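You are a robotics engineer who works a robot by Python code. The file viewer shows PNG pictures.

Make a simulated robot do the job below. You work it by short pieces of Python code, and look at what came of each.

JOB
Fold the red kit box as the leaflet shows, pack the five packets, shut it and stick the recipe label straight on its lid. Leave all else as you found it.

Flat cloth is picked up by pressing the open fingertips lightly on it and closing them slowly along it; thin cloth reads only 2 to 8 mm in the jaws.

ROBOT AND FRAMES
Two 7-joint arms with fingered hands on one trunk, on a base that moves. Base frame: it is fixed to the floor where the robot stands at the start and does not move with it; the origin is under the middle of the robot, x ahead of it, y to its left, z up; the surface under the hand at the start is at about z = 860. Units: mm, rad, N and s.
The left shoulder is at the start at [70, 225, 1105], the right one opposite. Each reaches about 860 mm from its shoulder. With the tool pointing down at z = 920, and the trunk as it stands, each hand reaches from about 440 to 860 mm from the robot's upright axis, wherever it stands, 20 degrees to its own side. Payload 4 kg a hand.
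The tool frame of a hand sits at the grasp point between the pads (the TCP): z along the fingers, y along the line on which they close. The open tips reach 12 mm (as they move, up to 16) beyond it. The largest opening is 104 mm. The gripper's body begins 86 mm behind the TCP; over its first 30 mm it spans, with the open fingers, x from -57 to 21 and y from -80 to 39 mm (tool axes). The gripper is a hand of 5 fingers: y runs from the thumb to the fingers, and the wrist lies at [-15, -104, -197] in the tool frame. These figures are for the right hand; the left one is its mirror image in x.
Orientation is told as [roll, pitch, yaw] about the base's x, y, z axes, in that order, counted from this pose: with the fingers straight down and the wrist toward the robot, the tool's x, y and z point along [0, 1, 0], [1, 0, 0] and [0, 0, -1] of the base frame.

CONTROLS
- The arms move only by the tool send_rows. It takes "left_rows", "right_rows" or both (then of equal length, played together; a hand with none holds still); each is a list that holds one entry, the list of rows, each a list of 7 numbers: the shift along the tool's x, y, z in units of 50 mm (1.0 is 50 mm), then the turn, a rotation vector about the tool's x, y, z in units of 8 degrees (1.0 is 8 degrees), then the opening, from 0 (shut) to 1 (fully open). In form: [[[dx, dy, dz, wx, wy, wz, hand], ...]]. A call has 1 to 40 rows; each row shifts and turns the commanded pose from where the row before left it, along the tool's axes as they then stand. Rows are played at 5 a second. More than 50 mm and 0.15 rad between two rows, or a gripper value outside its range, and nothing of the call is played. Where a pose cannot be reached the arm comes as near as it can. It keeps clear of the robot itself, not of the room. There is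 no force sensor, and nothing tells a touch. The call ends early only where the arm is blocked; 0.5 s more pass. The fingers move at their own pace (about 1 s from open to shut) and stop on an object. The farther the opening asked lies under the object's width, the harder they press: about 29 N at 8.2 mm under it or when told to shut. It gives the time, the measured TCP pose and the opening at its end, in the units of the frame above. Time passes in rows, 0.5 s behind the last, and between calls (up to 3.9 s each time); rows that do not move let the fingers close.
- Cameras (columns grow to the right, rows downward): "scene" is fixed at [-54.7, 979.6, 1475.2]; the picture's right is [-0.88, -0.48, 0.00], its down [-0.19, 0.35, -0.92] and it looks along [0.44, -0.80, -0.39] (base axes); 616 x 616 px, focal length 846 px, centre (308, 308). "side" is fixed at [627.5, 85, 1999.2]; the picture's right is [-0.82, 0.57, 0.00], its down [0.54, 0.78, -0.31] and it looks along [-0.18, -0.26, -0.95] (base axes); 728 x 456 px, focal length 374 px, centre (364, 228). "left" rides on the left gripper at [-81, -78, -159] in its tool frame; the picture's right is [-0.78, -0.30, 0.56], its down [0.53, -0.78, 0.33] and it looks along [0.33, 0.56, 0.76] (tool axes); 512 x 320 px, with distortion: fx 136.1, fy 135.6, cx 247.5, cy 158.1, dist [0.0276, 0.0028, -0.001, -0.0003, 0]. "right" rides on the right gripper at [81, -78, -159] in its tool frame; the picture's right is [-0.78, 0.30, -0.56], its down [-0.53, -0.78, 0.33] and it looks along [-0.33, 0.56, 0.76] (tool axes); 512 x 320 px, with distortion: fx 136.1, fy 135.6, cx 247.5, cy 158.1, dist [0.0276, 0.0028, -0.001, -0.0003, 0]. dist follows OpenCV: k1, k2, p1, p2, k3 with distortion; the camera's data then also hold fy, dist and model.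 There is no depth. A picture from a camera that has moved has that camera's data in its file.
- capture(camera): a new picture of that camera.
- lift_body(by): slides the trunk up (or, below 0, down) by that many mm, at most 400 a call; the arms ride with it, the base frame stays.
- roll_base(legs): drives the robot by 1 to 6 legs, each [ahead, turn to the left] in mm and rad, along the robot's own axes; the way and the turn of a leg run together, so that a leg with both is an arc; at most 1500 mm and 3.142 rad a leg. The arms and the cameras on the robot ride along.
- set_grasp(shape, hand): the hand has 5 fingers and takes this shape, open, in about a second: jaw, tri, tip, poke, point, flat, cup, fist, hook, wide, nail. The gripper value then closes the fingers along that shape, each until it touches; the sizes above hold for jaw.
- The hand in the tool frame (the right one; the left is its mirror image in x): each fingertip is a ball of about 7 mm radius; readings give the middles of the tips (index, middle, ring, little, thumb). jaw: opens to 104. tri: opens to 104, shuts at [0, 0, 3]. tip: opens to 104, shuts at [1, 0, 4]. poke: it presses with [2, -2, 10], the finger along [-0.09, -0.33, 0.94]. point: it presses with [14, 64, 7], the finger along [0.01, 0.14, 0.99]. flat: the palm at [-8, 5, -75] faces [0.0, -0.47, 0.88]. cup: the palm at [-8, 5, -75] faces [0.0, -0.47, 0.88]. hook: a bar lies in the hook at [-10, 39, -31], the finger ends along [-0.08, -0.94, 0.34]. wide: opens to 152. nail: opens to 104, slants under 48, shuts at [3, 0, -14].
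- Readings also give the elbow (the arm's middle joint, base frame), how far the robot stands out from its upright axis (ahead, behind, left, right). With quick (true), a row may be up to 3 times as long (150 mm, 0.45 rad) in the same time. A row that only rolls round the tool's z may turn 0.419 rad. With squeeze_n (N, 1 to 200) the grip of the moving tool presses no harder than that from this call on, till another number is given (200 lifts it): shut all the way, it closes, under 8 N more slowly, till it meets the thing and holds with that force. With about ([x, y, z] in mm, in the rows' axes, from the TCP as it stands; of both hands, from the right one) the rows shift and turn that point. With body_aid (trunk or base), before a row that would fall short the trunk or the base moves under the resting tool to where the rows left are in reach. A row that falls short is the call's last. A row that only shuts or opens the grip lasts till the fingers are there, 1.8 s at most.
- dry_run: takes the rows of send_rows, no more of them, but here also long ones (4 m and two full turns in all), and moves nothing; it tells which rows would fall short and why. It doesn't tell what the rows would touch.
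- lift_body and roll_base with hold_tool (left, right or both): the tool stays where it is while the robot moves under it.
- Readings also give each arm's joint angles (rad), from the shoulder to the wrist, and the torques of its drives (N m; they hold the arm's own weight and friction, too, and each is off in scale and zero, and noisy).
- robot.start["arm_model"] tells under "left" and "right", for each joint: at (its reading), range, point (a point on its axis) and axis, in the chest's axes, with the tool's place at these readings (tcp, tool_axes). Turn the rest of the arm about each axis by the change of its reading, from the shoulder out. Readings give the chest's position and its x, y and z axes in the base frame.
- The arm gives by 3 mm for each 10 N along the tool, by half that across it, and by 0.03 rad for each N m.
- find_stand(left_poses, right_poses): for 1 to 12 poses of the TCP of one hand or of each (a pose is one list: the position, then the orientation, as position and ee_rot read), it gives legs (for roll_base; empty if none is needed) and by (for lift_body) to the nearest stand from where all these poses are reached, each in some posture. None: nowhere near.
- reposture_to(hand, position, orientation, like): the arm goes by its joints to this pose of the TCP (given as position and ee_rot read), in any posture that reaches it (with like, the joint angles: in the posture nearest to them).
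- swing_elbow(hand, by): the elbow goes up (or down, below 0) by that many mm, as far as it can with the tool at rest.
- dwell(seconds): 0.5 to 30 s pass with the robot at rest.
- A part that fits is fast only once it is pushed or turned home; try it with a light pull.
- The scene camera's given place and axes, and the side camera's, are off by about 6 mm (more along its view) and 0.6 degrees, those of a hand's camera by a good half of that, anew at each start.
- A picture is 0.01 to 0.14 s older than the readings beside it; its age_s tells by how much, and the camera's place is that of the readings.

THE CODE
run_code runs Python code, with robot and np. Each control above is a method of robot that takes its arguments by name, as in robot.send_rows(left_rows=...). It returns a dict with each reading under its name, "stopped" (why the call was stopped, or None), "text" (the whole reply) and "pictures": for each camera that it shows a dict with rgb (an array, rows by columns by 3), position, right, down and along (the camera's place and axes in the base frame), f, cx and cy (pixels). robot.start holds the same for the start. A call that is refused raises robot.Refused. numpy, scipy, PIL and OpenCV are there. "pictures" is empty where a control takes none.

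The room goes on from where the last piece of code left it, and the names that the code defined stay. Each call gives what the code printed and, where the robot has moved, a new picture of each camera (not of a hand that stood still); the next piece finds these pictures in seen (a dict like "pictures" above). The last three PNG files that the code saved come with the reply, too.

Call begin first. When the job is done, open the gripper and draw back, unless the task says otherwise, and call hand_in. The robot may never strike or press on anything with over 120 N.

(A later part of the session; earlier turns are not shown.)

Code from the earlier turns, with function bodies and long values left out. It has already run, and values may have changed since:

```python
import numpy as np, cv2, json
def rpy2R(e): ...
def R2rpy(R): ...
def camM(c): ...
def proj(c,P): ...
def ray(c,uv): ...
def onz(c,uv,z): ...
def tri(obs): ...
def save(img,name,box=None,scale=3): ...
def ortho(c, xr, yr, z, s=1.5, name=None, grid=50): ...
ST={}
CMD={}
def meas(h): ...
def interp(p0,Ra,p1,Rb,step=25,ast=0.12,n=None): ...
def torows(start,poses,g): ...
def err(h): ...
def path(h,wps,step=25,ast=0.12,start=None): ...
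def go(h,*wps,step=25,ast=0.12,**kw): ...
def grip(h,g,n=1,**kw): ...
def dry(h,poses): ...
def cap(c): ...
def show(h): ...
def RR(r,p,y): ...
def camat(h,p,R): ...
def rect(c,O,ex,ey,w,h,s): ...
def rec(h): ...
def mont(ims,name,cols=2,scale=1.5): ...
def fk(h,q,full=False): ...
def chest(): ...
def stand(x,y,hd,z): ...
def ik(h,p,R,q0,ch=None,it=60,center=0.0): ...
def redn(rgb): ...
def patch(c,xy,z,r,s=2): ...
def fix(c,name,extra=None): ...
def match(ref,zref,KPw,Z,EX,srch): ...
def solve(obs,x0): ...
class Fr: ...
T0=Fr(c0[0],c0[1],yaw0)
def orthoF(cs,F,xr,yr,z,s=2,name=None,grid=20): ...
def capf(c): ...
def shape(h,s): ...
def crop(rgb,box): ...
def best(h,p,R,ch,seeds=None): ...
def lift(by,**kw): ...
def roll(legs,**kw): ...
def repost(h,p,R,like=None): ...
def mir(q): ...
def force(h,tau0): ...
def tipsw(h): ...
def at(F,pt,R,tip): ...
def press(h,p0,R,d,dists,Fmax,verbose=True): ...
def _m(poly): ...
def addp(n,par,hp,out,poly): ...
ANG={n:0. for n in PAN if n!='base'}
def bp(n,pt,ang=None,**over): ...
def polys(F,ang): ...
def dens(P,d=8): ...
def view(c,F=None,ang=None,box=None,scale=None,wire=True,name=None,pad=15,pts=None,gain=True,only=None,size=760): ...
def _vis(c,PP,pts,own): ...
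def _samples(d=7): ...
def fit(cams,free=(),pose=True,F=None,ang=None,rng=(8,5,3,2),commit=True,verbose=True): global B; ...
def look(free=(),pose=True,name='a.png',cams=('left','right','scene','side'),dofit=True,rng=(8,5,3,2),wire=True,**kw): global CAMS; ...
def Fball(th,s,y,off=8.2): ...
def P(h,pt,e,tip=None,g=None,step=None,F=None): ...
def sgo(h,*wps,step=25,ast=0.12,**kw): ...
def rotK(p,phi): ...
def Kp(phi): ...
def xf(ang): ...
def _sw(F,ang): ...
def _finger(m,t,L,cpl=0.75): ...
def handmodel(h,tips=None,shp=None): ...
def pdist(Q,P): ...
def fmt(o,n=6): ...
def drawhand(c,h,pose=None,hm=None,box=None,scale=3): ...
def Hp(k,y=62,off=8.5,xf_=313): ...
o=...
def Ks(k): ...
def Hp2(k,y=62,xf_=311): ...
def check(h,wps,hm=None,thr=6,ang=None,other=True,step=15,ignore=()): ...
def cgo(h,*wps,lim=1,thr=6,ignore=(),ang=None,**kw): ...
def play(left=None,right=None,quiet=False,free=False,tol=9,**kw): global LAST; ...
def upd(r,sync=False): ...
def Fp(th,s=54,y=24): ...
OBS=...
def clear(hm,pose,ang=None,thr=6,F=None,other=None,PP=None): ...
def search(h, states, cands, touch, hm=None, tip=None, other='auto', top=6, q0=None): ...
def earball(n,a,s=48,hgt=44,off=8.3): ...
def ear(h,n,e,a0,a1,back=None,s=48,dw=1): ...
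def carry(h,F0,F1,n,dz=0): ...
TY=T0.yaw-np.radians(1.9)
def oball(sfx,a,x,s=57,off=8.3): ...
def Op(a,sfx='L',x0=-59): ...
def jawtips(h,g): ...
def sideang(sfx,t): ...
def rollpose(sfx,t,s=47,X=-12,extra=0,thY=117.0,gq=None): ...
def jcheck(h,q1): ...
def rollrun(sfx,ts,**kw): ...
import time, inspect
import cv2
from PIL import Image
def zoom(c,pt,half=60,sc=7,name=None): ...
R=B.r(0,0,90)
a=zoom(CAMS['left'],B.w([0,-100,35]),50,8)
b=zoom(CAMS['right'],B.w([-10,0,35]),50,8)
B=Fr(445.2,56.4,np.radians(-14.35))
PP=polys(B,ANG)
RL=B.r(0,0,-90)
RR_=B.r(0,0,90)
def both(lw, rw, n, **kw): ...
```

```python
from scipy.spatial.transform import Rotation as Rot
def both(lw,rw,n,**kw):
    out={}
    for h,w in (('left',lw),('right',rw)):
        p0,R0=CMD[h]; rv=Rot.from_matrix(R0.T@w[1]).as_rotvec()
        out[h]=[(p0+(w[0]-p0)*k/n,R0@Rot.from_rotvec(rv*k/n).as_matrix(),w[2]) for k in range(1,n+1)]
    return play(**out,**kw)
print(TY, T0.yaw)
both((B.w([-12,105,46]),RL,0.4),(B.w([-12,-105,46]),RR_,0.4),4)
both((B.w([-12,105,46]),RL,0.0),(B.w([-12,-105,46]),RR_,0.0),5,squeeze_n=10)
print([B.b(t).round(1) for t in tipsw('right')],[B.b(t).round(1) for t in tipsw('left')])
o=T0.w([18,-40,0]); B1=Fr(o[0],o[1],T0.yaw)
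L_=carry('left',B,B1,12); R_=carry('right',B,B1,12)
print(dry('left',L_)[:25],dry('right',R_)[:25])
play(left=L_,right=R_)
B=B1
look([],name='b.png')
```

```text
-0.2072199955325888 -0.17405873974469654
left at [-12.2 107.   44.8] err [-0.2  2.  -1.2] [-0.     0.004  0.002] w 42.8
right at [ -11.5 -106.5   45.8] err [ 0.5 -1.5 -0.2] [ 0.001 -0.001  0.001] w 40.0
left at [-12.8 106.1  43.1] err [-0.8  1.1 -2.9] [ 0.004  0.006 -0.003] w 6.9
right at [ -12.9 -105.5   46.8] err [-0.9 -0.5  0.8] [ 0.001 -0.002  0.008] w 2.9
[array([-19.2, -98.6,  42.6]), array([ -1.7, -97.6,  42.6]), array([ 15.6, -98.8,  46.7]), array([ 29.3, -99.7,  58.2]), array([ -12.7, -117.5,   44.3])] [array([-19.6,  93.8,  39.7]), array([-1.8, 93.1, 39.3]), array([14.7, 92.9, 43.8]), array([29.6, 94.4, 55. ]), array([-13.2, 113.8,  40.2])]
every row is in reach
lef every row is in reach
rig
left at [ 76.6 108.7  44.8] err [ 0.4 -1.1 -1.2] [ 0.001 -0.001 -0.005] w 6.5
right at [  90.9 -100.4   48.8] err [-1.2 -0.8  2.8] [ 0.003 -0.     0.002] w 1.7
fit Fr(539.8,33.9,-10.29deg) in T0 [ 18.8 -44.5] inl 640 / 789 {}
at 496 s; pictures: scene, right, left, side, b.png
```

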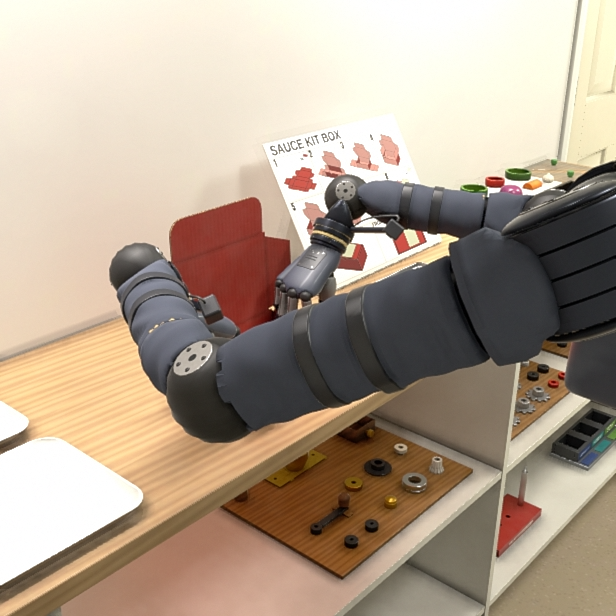

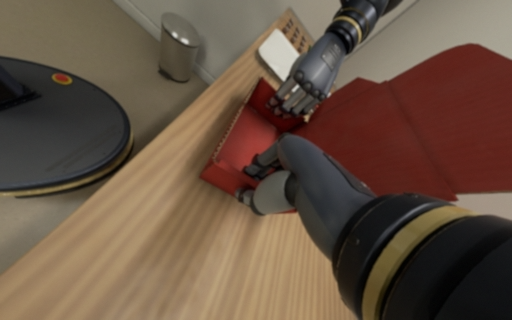

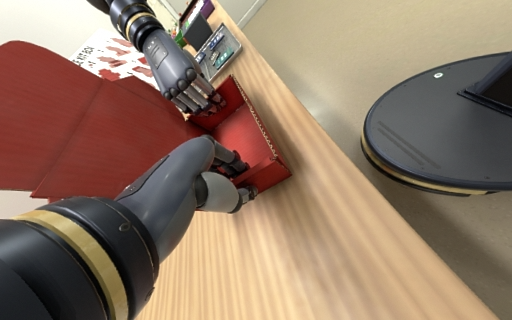

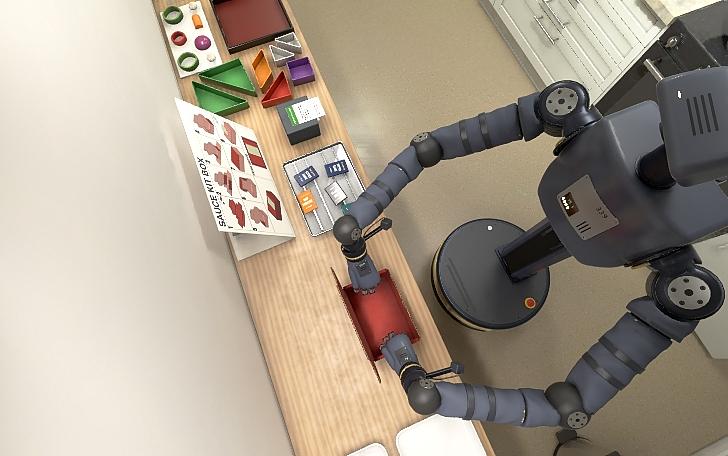

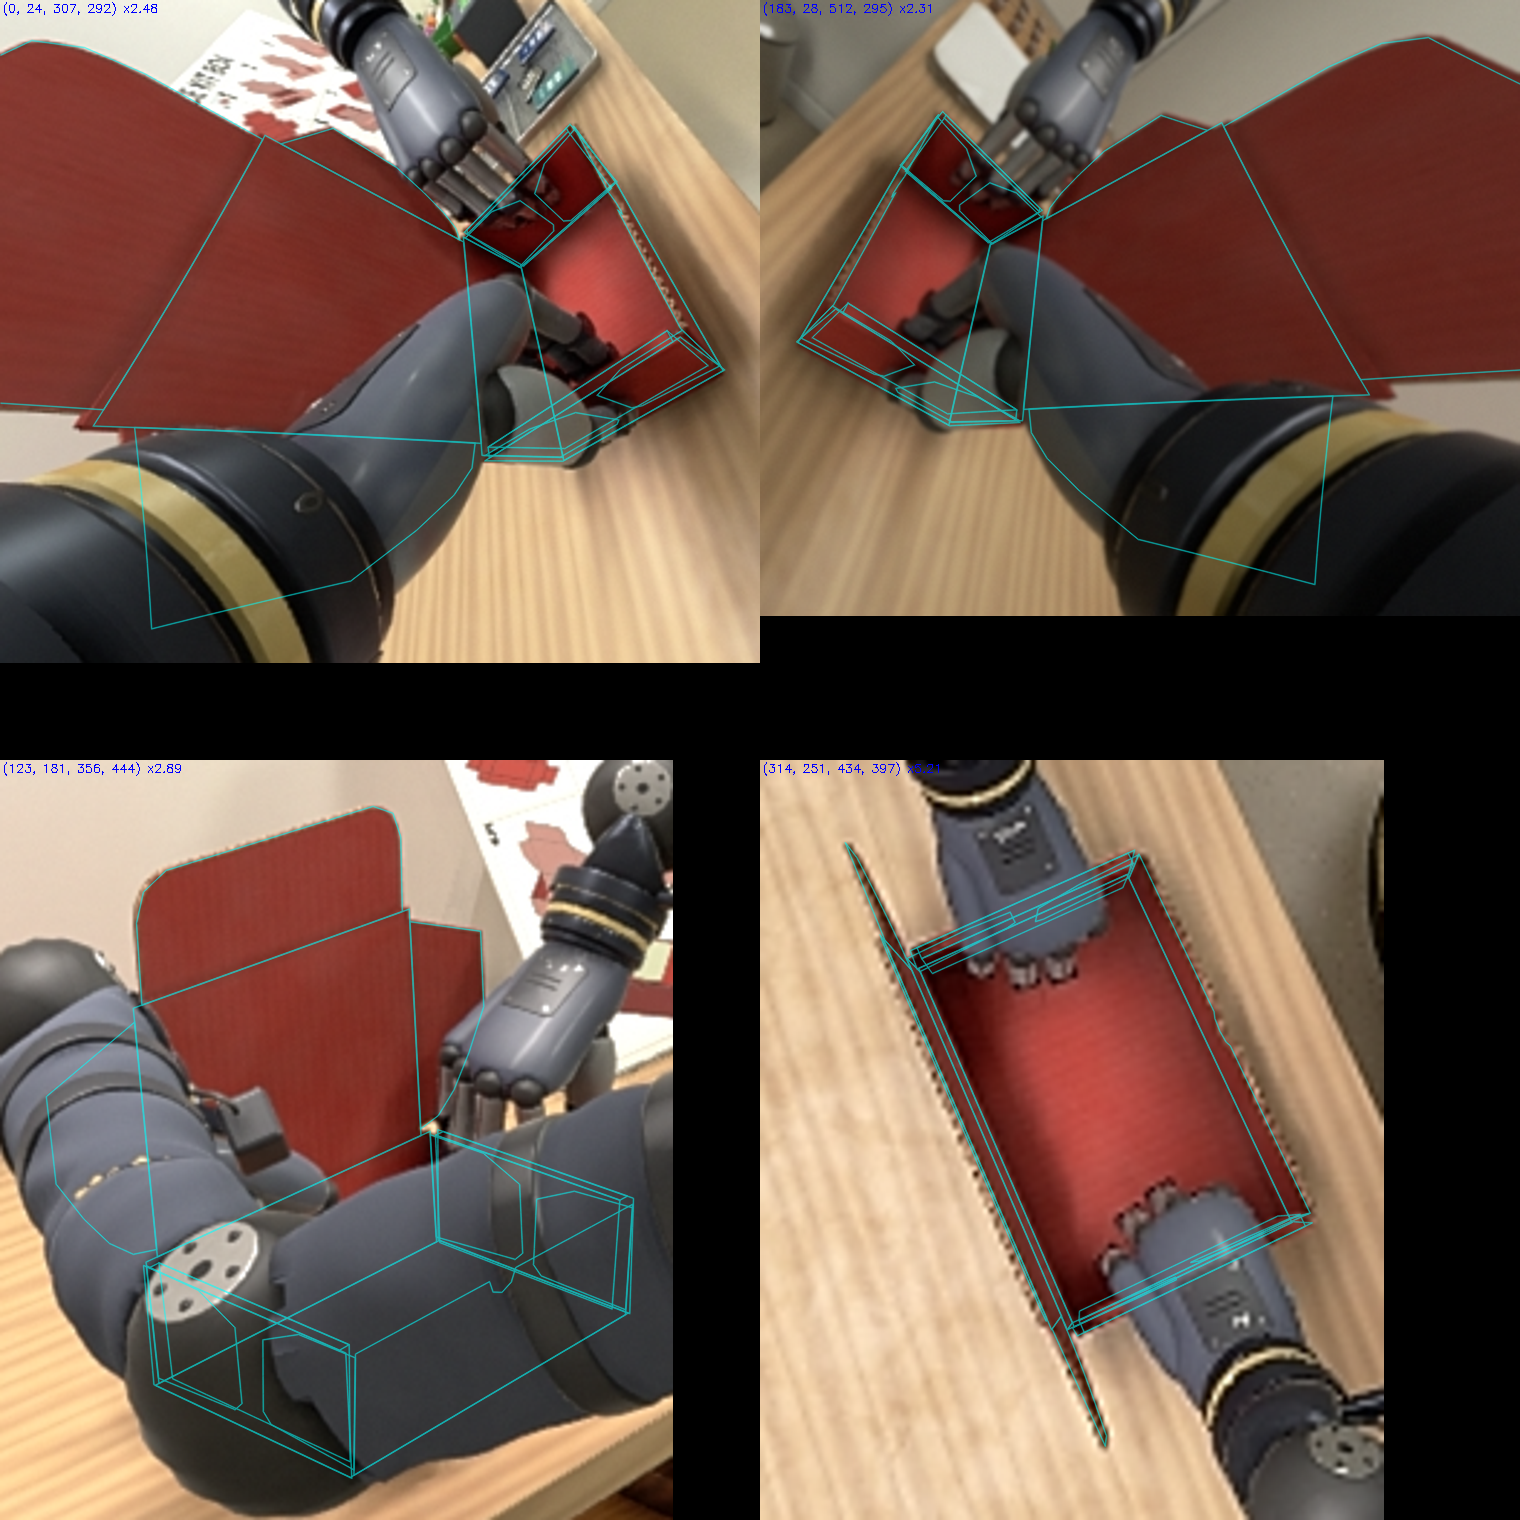

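```python
pl,Rl=CMD['left']; pr,Rr=CMD['right']
both((pl,Rl,0.4),(pr,Rr,0.4),4,squeeze_n=200)
both((pl+[0,0,60],Rl,0.4),(pr+[0,0,60],Rr,0.4),4,free=True)
both((B.w([-70,200,150]),B.r(0,-5,-65),0.6),(B.w([-70,-200,150]),B.r(0,-5,65),0.6),8,free=True)
look([],name='b.png')
for k in ('wL','lid','tuck','K','F','iL','oL'):
    a0={q:0 for q in ANG}; print(k,np.round([Fr(0,0,0).b(p)[:2] for p in polys(Fr(0,0,0),a0)[k]],1).tolist())
print(OBS)
```

```text
left at [-13.3 108.1  44.6] err [ 0.1 -1.3 -1.4] [-0.002 -0.001 -0.002] w 39.7
right at [ -13.6 -101.    48.7] err [-1.3 -0.4  2.7] [ 0.002 -0.001 -0.005] w 41.8
left at [-14.6 109.4 105.7] err [-1.2 -0.  -0.3] [-0.002 -0.002 -0.002] w 39.7
right at [-13.4 -99.2 106.8] err [-1.2  1.4  0.8] [ 0.002 -0.001 -0.005] w 41.8
left at [-70.5 197.9 150.6] err [-0.5 -2.1  0.6] [-0.001  0.003  0.001] w 63.1
right at [ -69.3 -201.9  151.7] err [ 0.8 -1.9  1.7] [-0.    -0.003  0.001] w 60.8
fit Fr(539.5,34.7,-10.03deg) in T0 [ 18.3 -43.7] inl 933 / 1090 {}
wL [[138.0, 98.0], [257.0, 98.0], [237.0, 155.0], [193.0, 155.0], [170.0, 141.0], [152.0, 127.0], [141.0, 113.0]]
lid [[134.0, -98.0], [264.0, -98.0], [264.0, 98.0], [134.0, 98.0]]
tuck [[264.0, -92.5], [305.0, -92.5], [319.0, -87.0], [326.0, -72.0], [326.0, 72.0], [319.0, 87.0], [305.0, 92.5], [264.0, 92.5]]
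K [[67.0, -105.5], [134.0, -105.5], [134.0, 105.5], [67.0, 105.5]]
F [[-67.0, 105.5], [-133.0, 105.5], [-133.0, 10.0], [-126.0, 7.0], [-123.0, 0.0], [-126.0, -7.0], [-133.0, -10.0], [-133.0, -105.5], [-67.0, -105.5]]
iL [[-64.0, 182.5], [64.0, 182.5], [61.0, 247.5], [-61.0, 247.5]]
oL [[-68.0, 108.0], [68.0, 108.0], [68.0, 176.0], [-68.0, 176.0]]
{'leaf': array([[ 620.50586476, -312.47632422,  859.95244094],
       [ 542.64049923, -720.90909069,  862.9895099 ],
       [ 689.69674849, -755.42926315, 1129.89203607],
       [ 767.56211402, -346.99649668, 1126.85496711]]), 'wtray': array([[480.84423797, 355.4020631 , 882.        ],
       [721.44955928, 309.03311489, 882.        ],
       [780.6775217 , 645.86548932, 882.        ],
       [539.37947568, 688.2948776 , 882.        ]]), 'food': array([[ 725.85446567,  305.21253905,  910.        ],
       [ 941.66435621,  262.18823027,  910.        ],
       [1002.27776804,  606.89972458,  910.        ],
       [ 785.60197161,  644.99958344,  910.        ]]), 'mtray': array([[ 565., -275.,  880.],
       [ 345., -240.,  880.],
       [ 300., -520.,  880.],
       [ 520., -560.,  880.]])}
at 501 s; pictures: scene, right, left, side, b.png
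```

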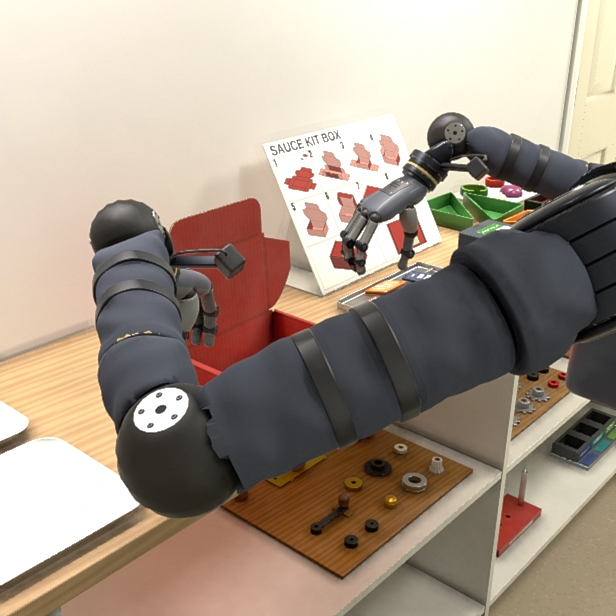

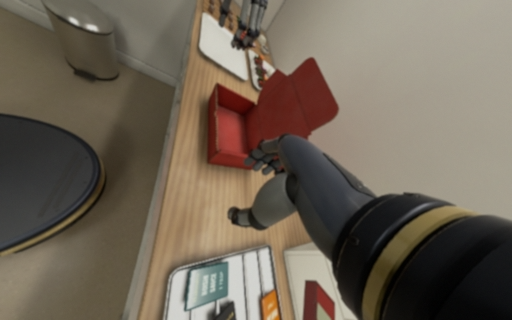

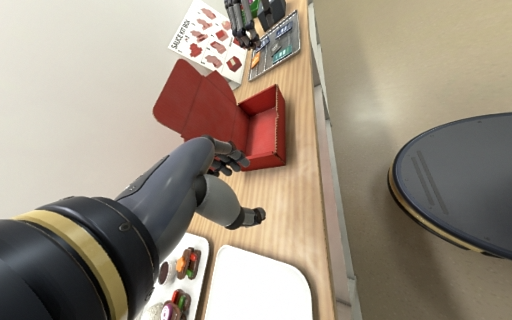

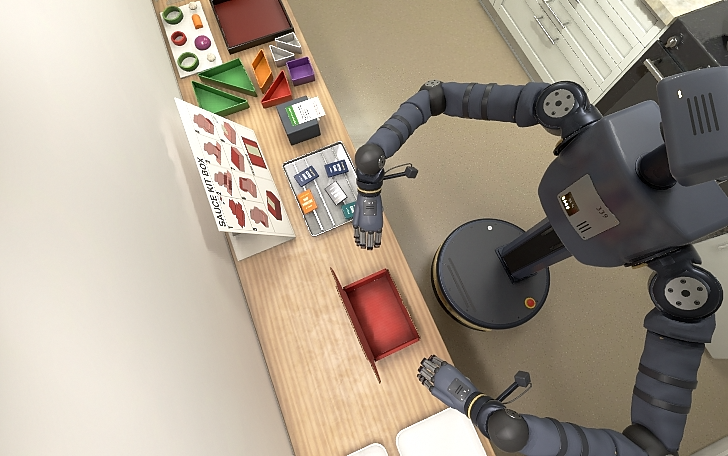

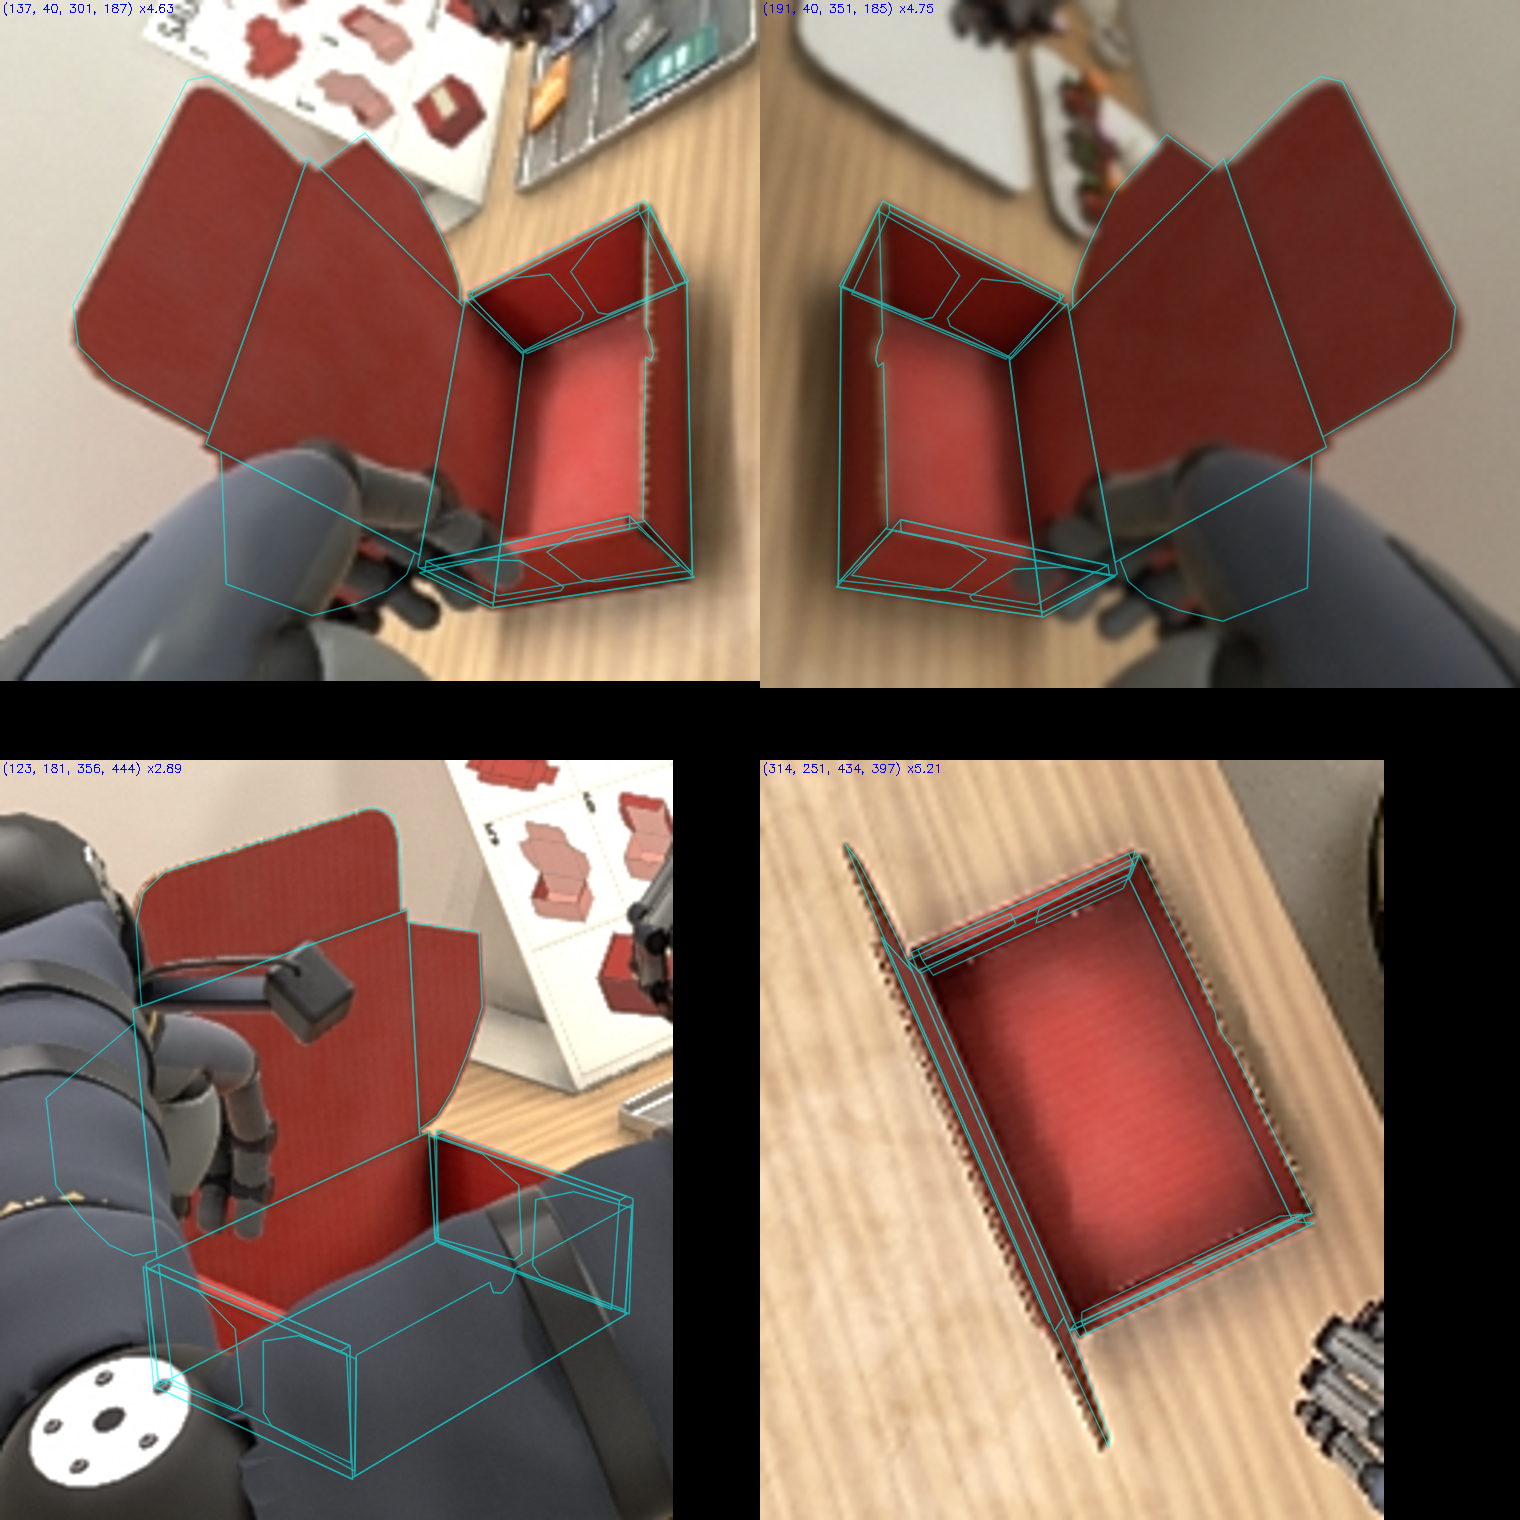

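```python
print([T0.b(p).round(0) for p in OBS['mtray']],[T0.b(p).round(0) for p in OBS['leaf']])
PK=[]
cgo('right',(T0.w([-20,-370,130]),T0.r(0,0,30),1.0),free=True)
PK.append(capf('right'))
cgo('right',(T0.w([-20,-480,120]),T0.r(0,0,-10),1.0),free=True)
PK.append(capf('right'))
print(np.round(ST['right_joint angles'],2))
orthoF([('a',PK[0]),('b',PK[1]),('side',capf('side'))],T0,(-160,160),(-680,-300),880-860,s=2,name='a.png')
```

```text
[array([  97., -344.,   20.]), array([-126., -348.,   20.]), array([-122., -631.,   20.]), array([ 102., -633.,   20.])] [array([ 158., -372.,   -0.]), array([ 152., -787.,    3.]), array([ 303., -796.,  270.]), array([ 309., -380.,  267.])]
right clearance: ok
right at [ -35.7 -326.8  129.3] err [ 2.2 -0.5 -0.7] [0.005 0.001 0.   ] w 97.7
right clearance: ok
right at [ -35.5 -433.   121. ] err [2.4 3.4 1. ] [-0.002 -0.002  0.002] w 97.7
[ 0.74  1.06 -0.68  1.63  0.89 -1.14  0.54]
at 505 s; pictures: scene, right, side, a.png
```

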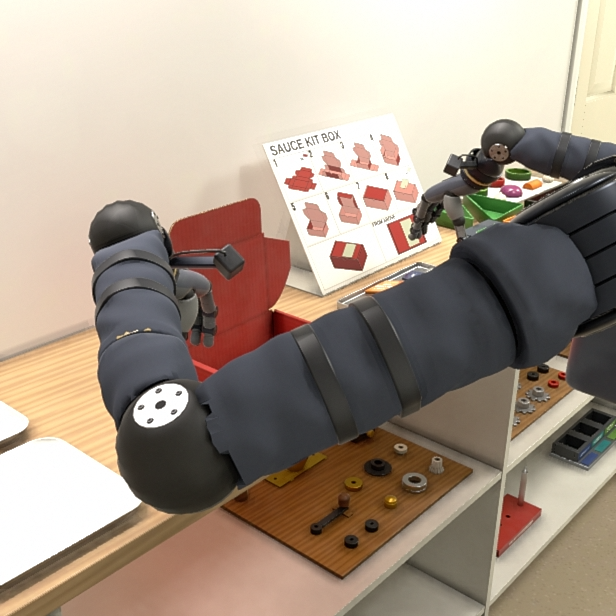

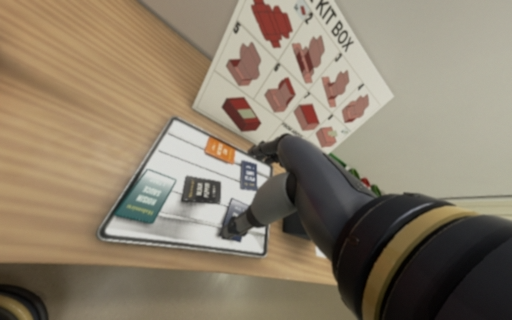

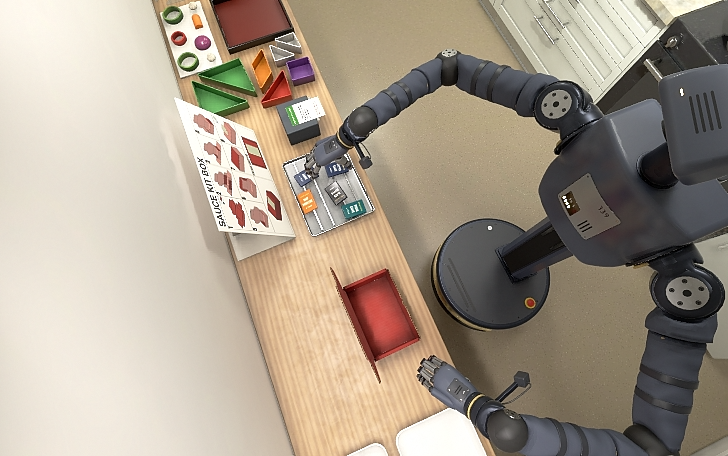

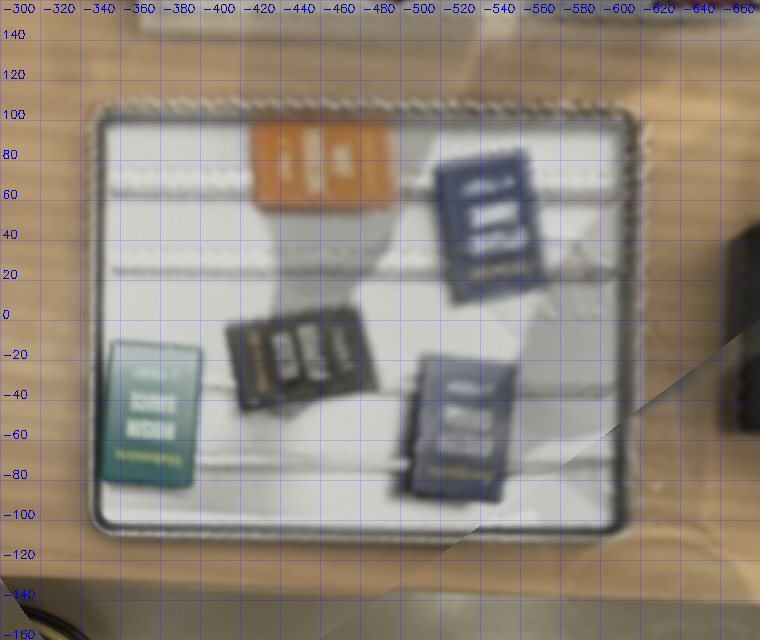

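```python
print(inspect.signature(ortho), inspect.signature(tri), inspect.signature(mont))
PK.append(capf('side')); PK.append(capf('scene'))
def zbox(c,pts,sc=None,pad=6,size=900):
    u=np.array([np.ravel(proj(c,p)) for p in pts]); H,W=c['rgb'].shape[:2]
    x0,y0=np.maximum(0,np.floor(u.min(0)-pad)).astype(int); x1,y1=np.minimum([W,H],np.ceil(u.max(0)+pad)).astype(int)
    sc=sc or size/max(x1-x0,y1-y0)
    im=cv2.resize(c['rgb'][y0:y1,x0:x1],None,fx=sc,fy=sc,interpolation=cv2.INTER_CUBIC)
    return im,(x0,y0,sc)
def ort1(c,F,xr,yr,z,s=3,grid=20):
    xs=np.arange(xr[1],xr[0],-1/s); ys=np.arange(yr[1],yr[0],-1/s)
    Y,X=np.meshgrid(ys,xs); Pw=F.o+np.stack([X,Y,np.full_like(X,z)],-1).reshape(-1,3)@F.R.T
    u=np.asarray(proj(c,Pw)).reshape(len(xs),len(ys),2).astype(np.float32)
    im=cv2.remap(c['rgb'],u[...,0],u[...,1],cv2.INTER_CUBIC)
    im=np.ascontiguousarray(im)
    if grid:
        for x in np.arange(np.ceil(xr[0]/grid)*grid,xr[1],grid):
            r=int((xr[1]-x)*s); im[r,::4]=(0,0,255); cv2.putText(im,str(int(x)),(2,r-2),0,0.4,(255,0,0),1)
        for y in np.arange(np.ceil(yr[0]/grid)*grid,yr[1],grid):
            q=int((yr[1]-y)*s); im[::4,min(q,im.shape[1]-1)]=(0,0,255); cv2.putText(im,str(int(y)),(q+2,12),0,0.4,(255,0,0),1)
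    return im
ims=[ort1(c,T0,(-125,125),(-630,-330),18,s=2.6) for c in PK]
Image.fromarray(np.vstack([np.hstack(ims[:2]),np.hstack(ims[2:])])).save('a.png')
print([T0.b(c['position']).round(0) for c in PK])
```

```text
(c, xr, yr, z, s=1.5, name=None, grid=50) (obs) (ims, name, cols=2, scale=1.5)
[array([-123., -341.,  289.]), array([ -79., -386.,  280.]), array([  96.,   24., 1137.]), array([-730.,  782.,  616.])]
at 505 s; pictures: a.png
```

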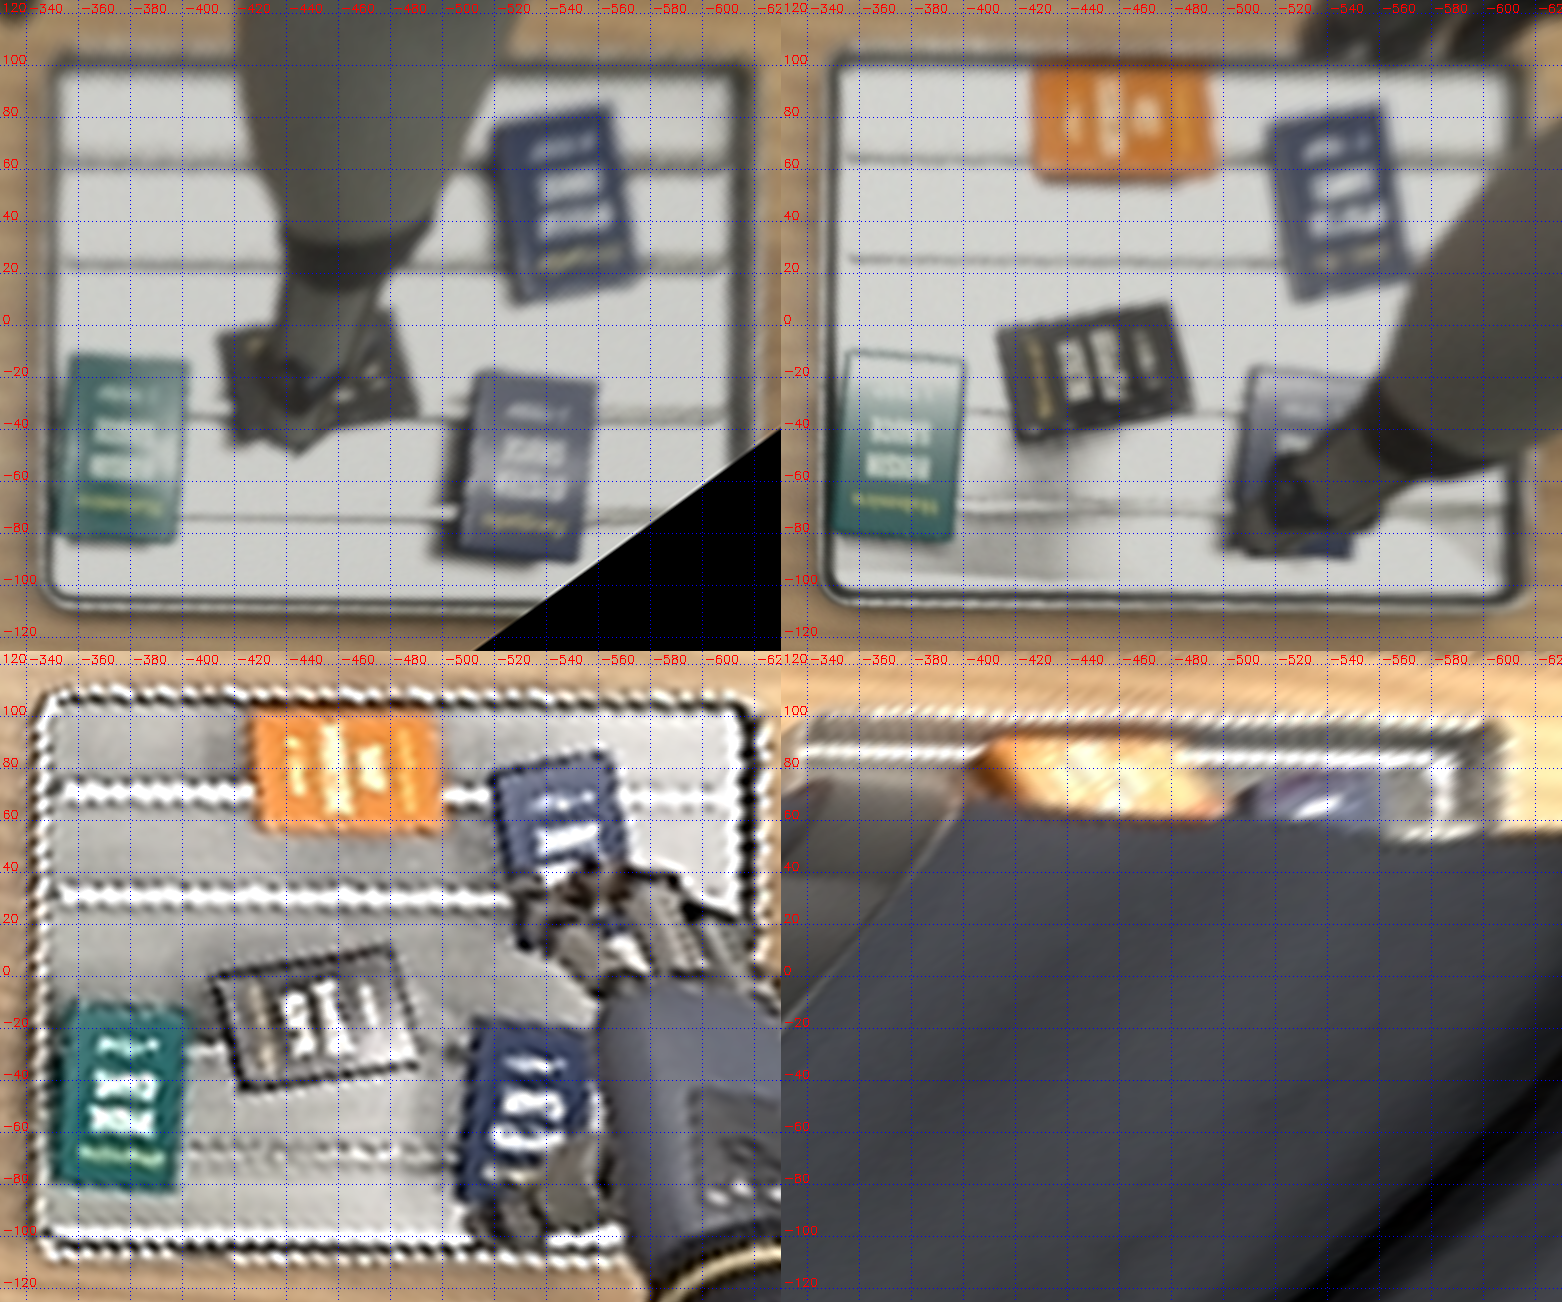

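```python
cgo('right',(T0.w([-40,-480,130]),T0.r(0,-35,0),0.2),(T0.w([-10,-520,105]),T0.r(0,-65,0),0.2),free=True)
c=capf('right'); PK.append(c); print(T0.b(c['position']).round(0),np.round(ST['right_joint angles'],2))
im,_=zbox(c,[T0.w(p) for p in [(-110,-340,0),(110,-340,25),(110,-620,25),(-110,-620,0)]],size=1400); Image.fromarray(im).save('a.png')
Image.fromarray(ort1(c,T0,(-125,125),(-630,-330),18,s=2.6)).save('b.png')
```

```text
right clearance: ok
right at [ -29.4 -477.6  104.3] err [-1.6 -1.2 -0.7] [-0.002  0.003 -0.002] w 19.7
[-187. -442.  104.] [-0.02  0.54  0.21  1.44 -0.36  0.36  0.91]
at 507 s; pictures: scene, right, side, a.png, b.png
```

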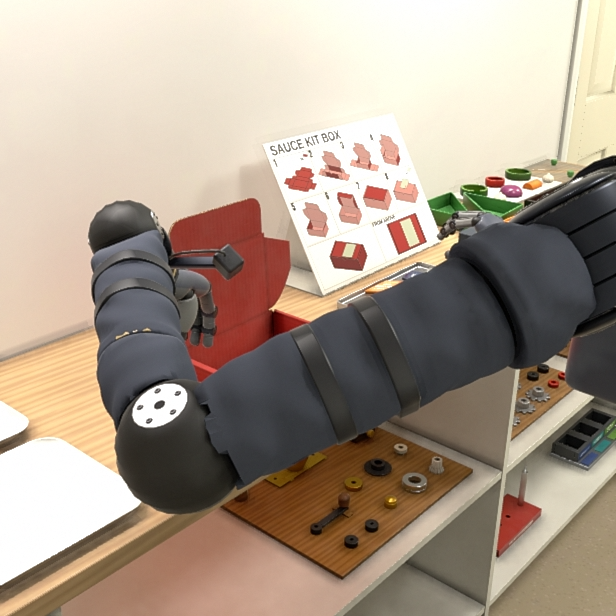

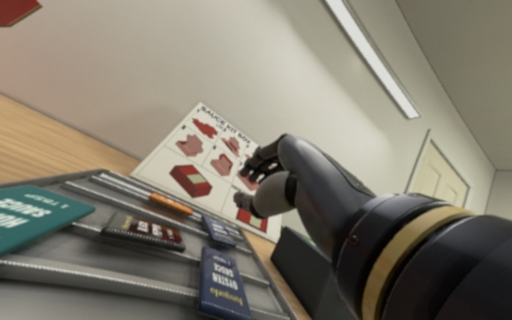

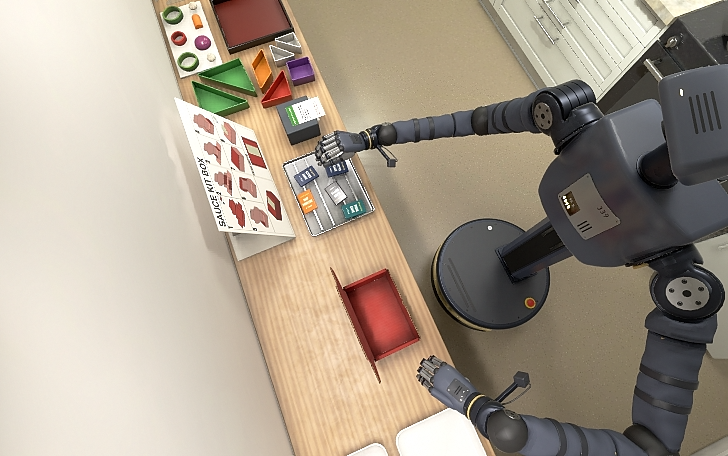

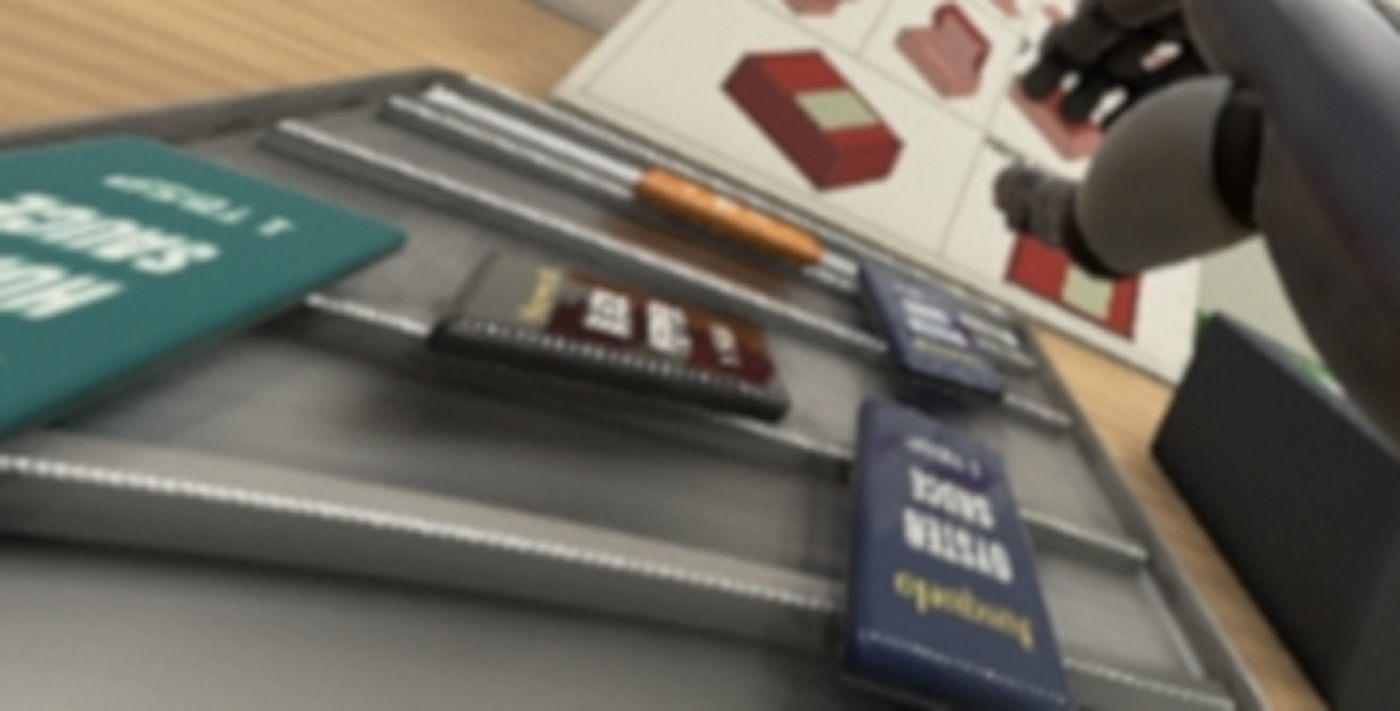

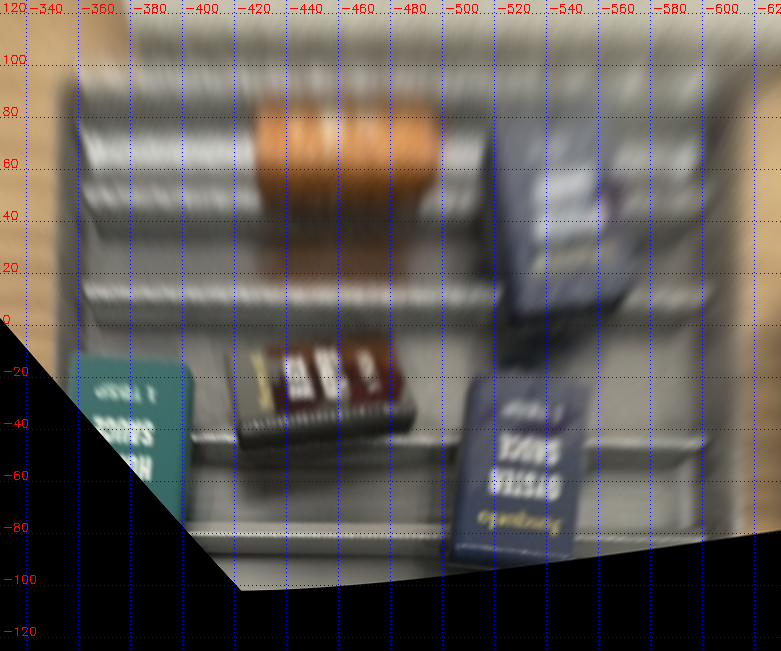

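```python
print(ST['trunk travel left (down, up)'],ST['stands out'],ST['robot x, y, heading'],ST['chest position'])
def RF():
    x,y,hd=ST['robot x, y, heading']; return Fr(x,y,hd)
F=RF()
cgo('right',(T0.w([-80,-480,180]),T0.r(0,-30,10),0.6),(F.w([400,-400,230]),F.r(0,-10,25),0.6),free=True)
cgo('left',(F.w([400,400,230]),F.r(0,-10,-40),0.6),free=True)
print(np.round(ST['right_joint angles'],2),np.round(ST['left_joint angles'],2),ST['stands out'])
shape('right','tri'); 
for g in (0.8,0.6,0.44):
    grip('right',g,2); print(g,np.round(ST['right_fingertips'],1).tolist() if 0 else [(CMD['right'][1].T@(t-CMD['right'][0])).round(1).tolist() for t in tipsw('right')])
shape('right','tip'); 
for g in (0.8,0.6,0.44):
    grip('right',g,2); print(g,[(CMD['right'][1].T@(t-CMD['right'][0])).round(1).tolist() for t in tipsw('right')])
```

```text
[-753.0, 187.0] [626.0, 270.0, 566.0, 538.0] [-70.5, 150.2, -0.217] [-64.7, 147.1, 1257.7]
right clearance: ok
right at [-239.3 -408.2  228.6] err [-1.5  0.8 -1.4] [ 0.001  0.002 -0.004] w 62.3
left clearance: ok
left at [-204.2  388.3  230.1] err [ 0.3 -2.   0.1] [ 0.001 -0.006  0.005] w 63.1
[-0.83  1.13  1.06  2.23  1.57 -1.08 -0.16] [ 0.74  1.97 -0.96  2.09 -0.75  0.63  2.23] [462.0, 270.0, 600.0, 598.0]
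right at [-239.3 -408.2  228.5] err [-1.2  0.7 -1.3] [ 0.001  0.002 -0.004] w 83.1
0.8 [[9.9, 47.0, 5.6], [-8.2, 47.4, 5.2], [-23.9, -7.9, -54.1], [-34.5, -9.2, -59.6], [1.4, -50.3, 4.9]]
right at [-239.3 -408.2  228.5] err [-1.2  0.7 -1.3] [ 0.001  0.002 -0.004] w 62.4
0.6 [[9.3, 37.1, 5.6], [-7.8, 36.6, 5.2], [-23.9, -7.9, -54.1], [-35.6, -8.7, -60.3], [0.7, -40.3, 3.9]]
right at [-239.3 -408.2  228.5] err [-1.2  0.7 -1.3] [ 0.001  0.002 -0.004] w 45.7
0.44 [[8.6, 28.7, 5.0], [-8.3, 29.1, 5.1], [-23.9, -7.9, -54.1], [-35.6, -8.7, -60.3], [1.9, -31.8, 3.7]]
right at [-239.3 -408.2  228.5] err [-1.2  0.7 -1.3] [ 0.001  0.002 -0.004] w 83.7
0.8 [[-0.0, 48.0, 5.1], [-8.0, -5.5, -45.8], [-23.9, -7.9, -54.1], [-35.6, -8.7, -60.3], [1.1, -50.3, 3.9]]
right at [-239.3 -408.2  228.5] err [-1.2  0.7 -1.3] [ 0.001  0.002 -0.004] w 62.4
0.6 [[0.9, 37.5, 4.6], [-8.0, -5.5, -45.8], [-23.9, -7.9, -54.1], [-34.7, -9.4, -60.8], [1.3, -39.1, 4.6]]
right at [-239.3 -408.2  228.5] err [-1.2  0.7 -1.3] [ 0.001  0.002 -0.004] w 45.4
0.44 [[1.4, 29.0, 5.2], [-8.0, -5.5, -45.8], [-23.9, -7.9, -54.1], [-34.7, -9.4, -60.8], [1.4, -31.7, 3.6]]
at 523 s; pictures: scene, right, left, side
```

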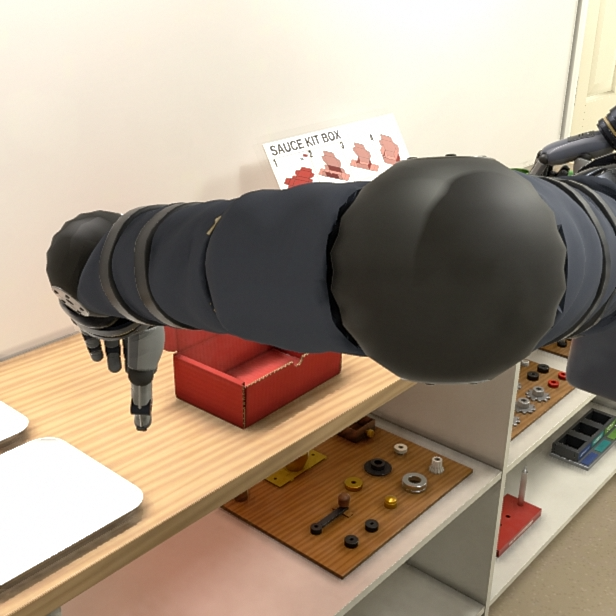

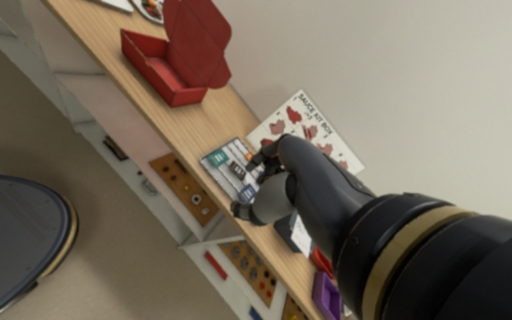

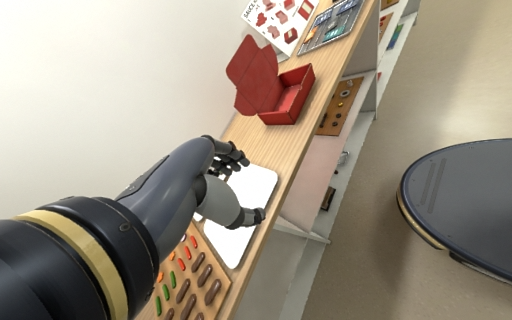

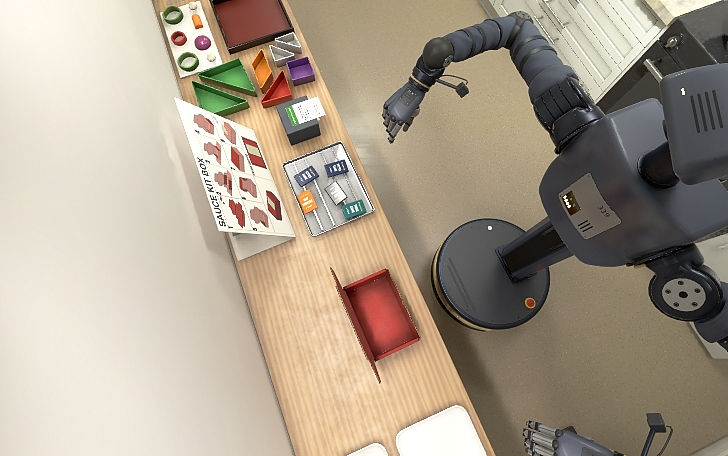

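```python
r=robot.swing_elbow(hand='left',by=-320); upd(r); print(np.round(ST['left_joint angles'],2),T0.b(ST['left_elbow']).round(0))
c=capf('side')
for uv in [(480,5),(505,45),(545,100),(700,330),(715,365)]:
    print(uv,T0.b(onz(c,uv,0)).round(0),T0.b(onz(c,uv,900)).round(0))
im=cv2.resize(c['rgb'][:456,400:],None,fx=2.5,fy=2.5,interpolation=cv2.INTER_CUBIC); Image.fromarray(im).save('a.png')
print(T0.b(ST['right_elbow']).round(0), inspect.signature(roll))
```

```text
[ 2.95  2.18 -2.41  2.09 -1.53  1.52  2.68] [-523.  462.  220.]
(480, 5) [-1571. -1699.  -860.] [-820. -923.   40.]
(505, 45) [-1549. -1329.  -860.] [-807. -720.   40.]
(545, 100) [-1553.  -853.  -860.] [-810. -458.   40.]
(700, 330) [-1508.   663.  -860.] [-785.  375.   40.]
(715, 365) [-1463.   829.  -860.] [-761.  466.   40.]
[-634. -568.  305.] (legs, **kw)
at 527 s; pictures: scene, side, a.png
```

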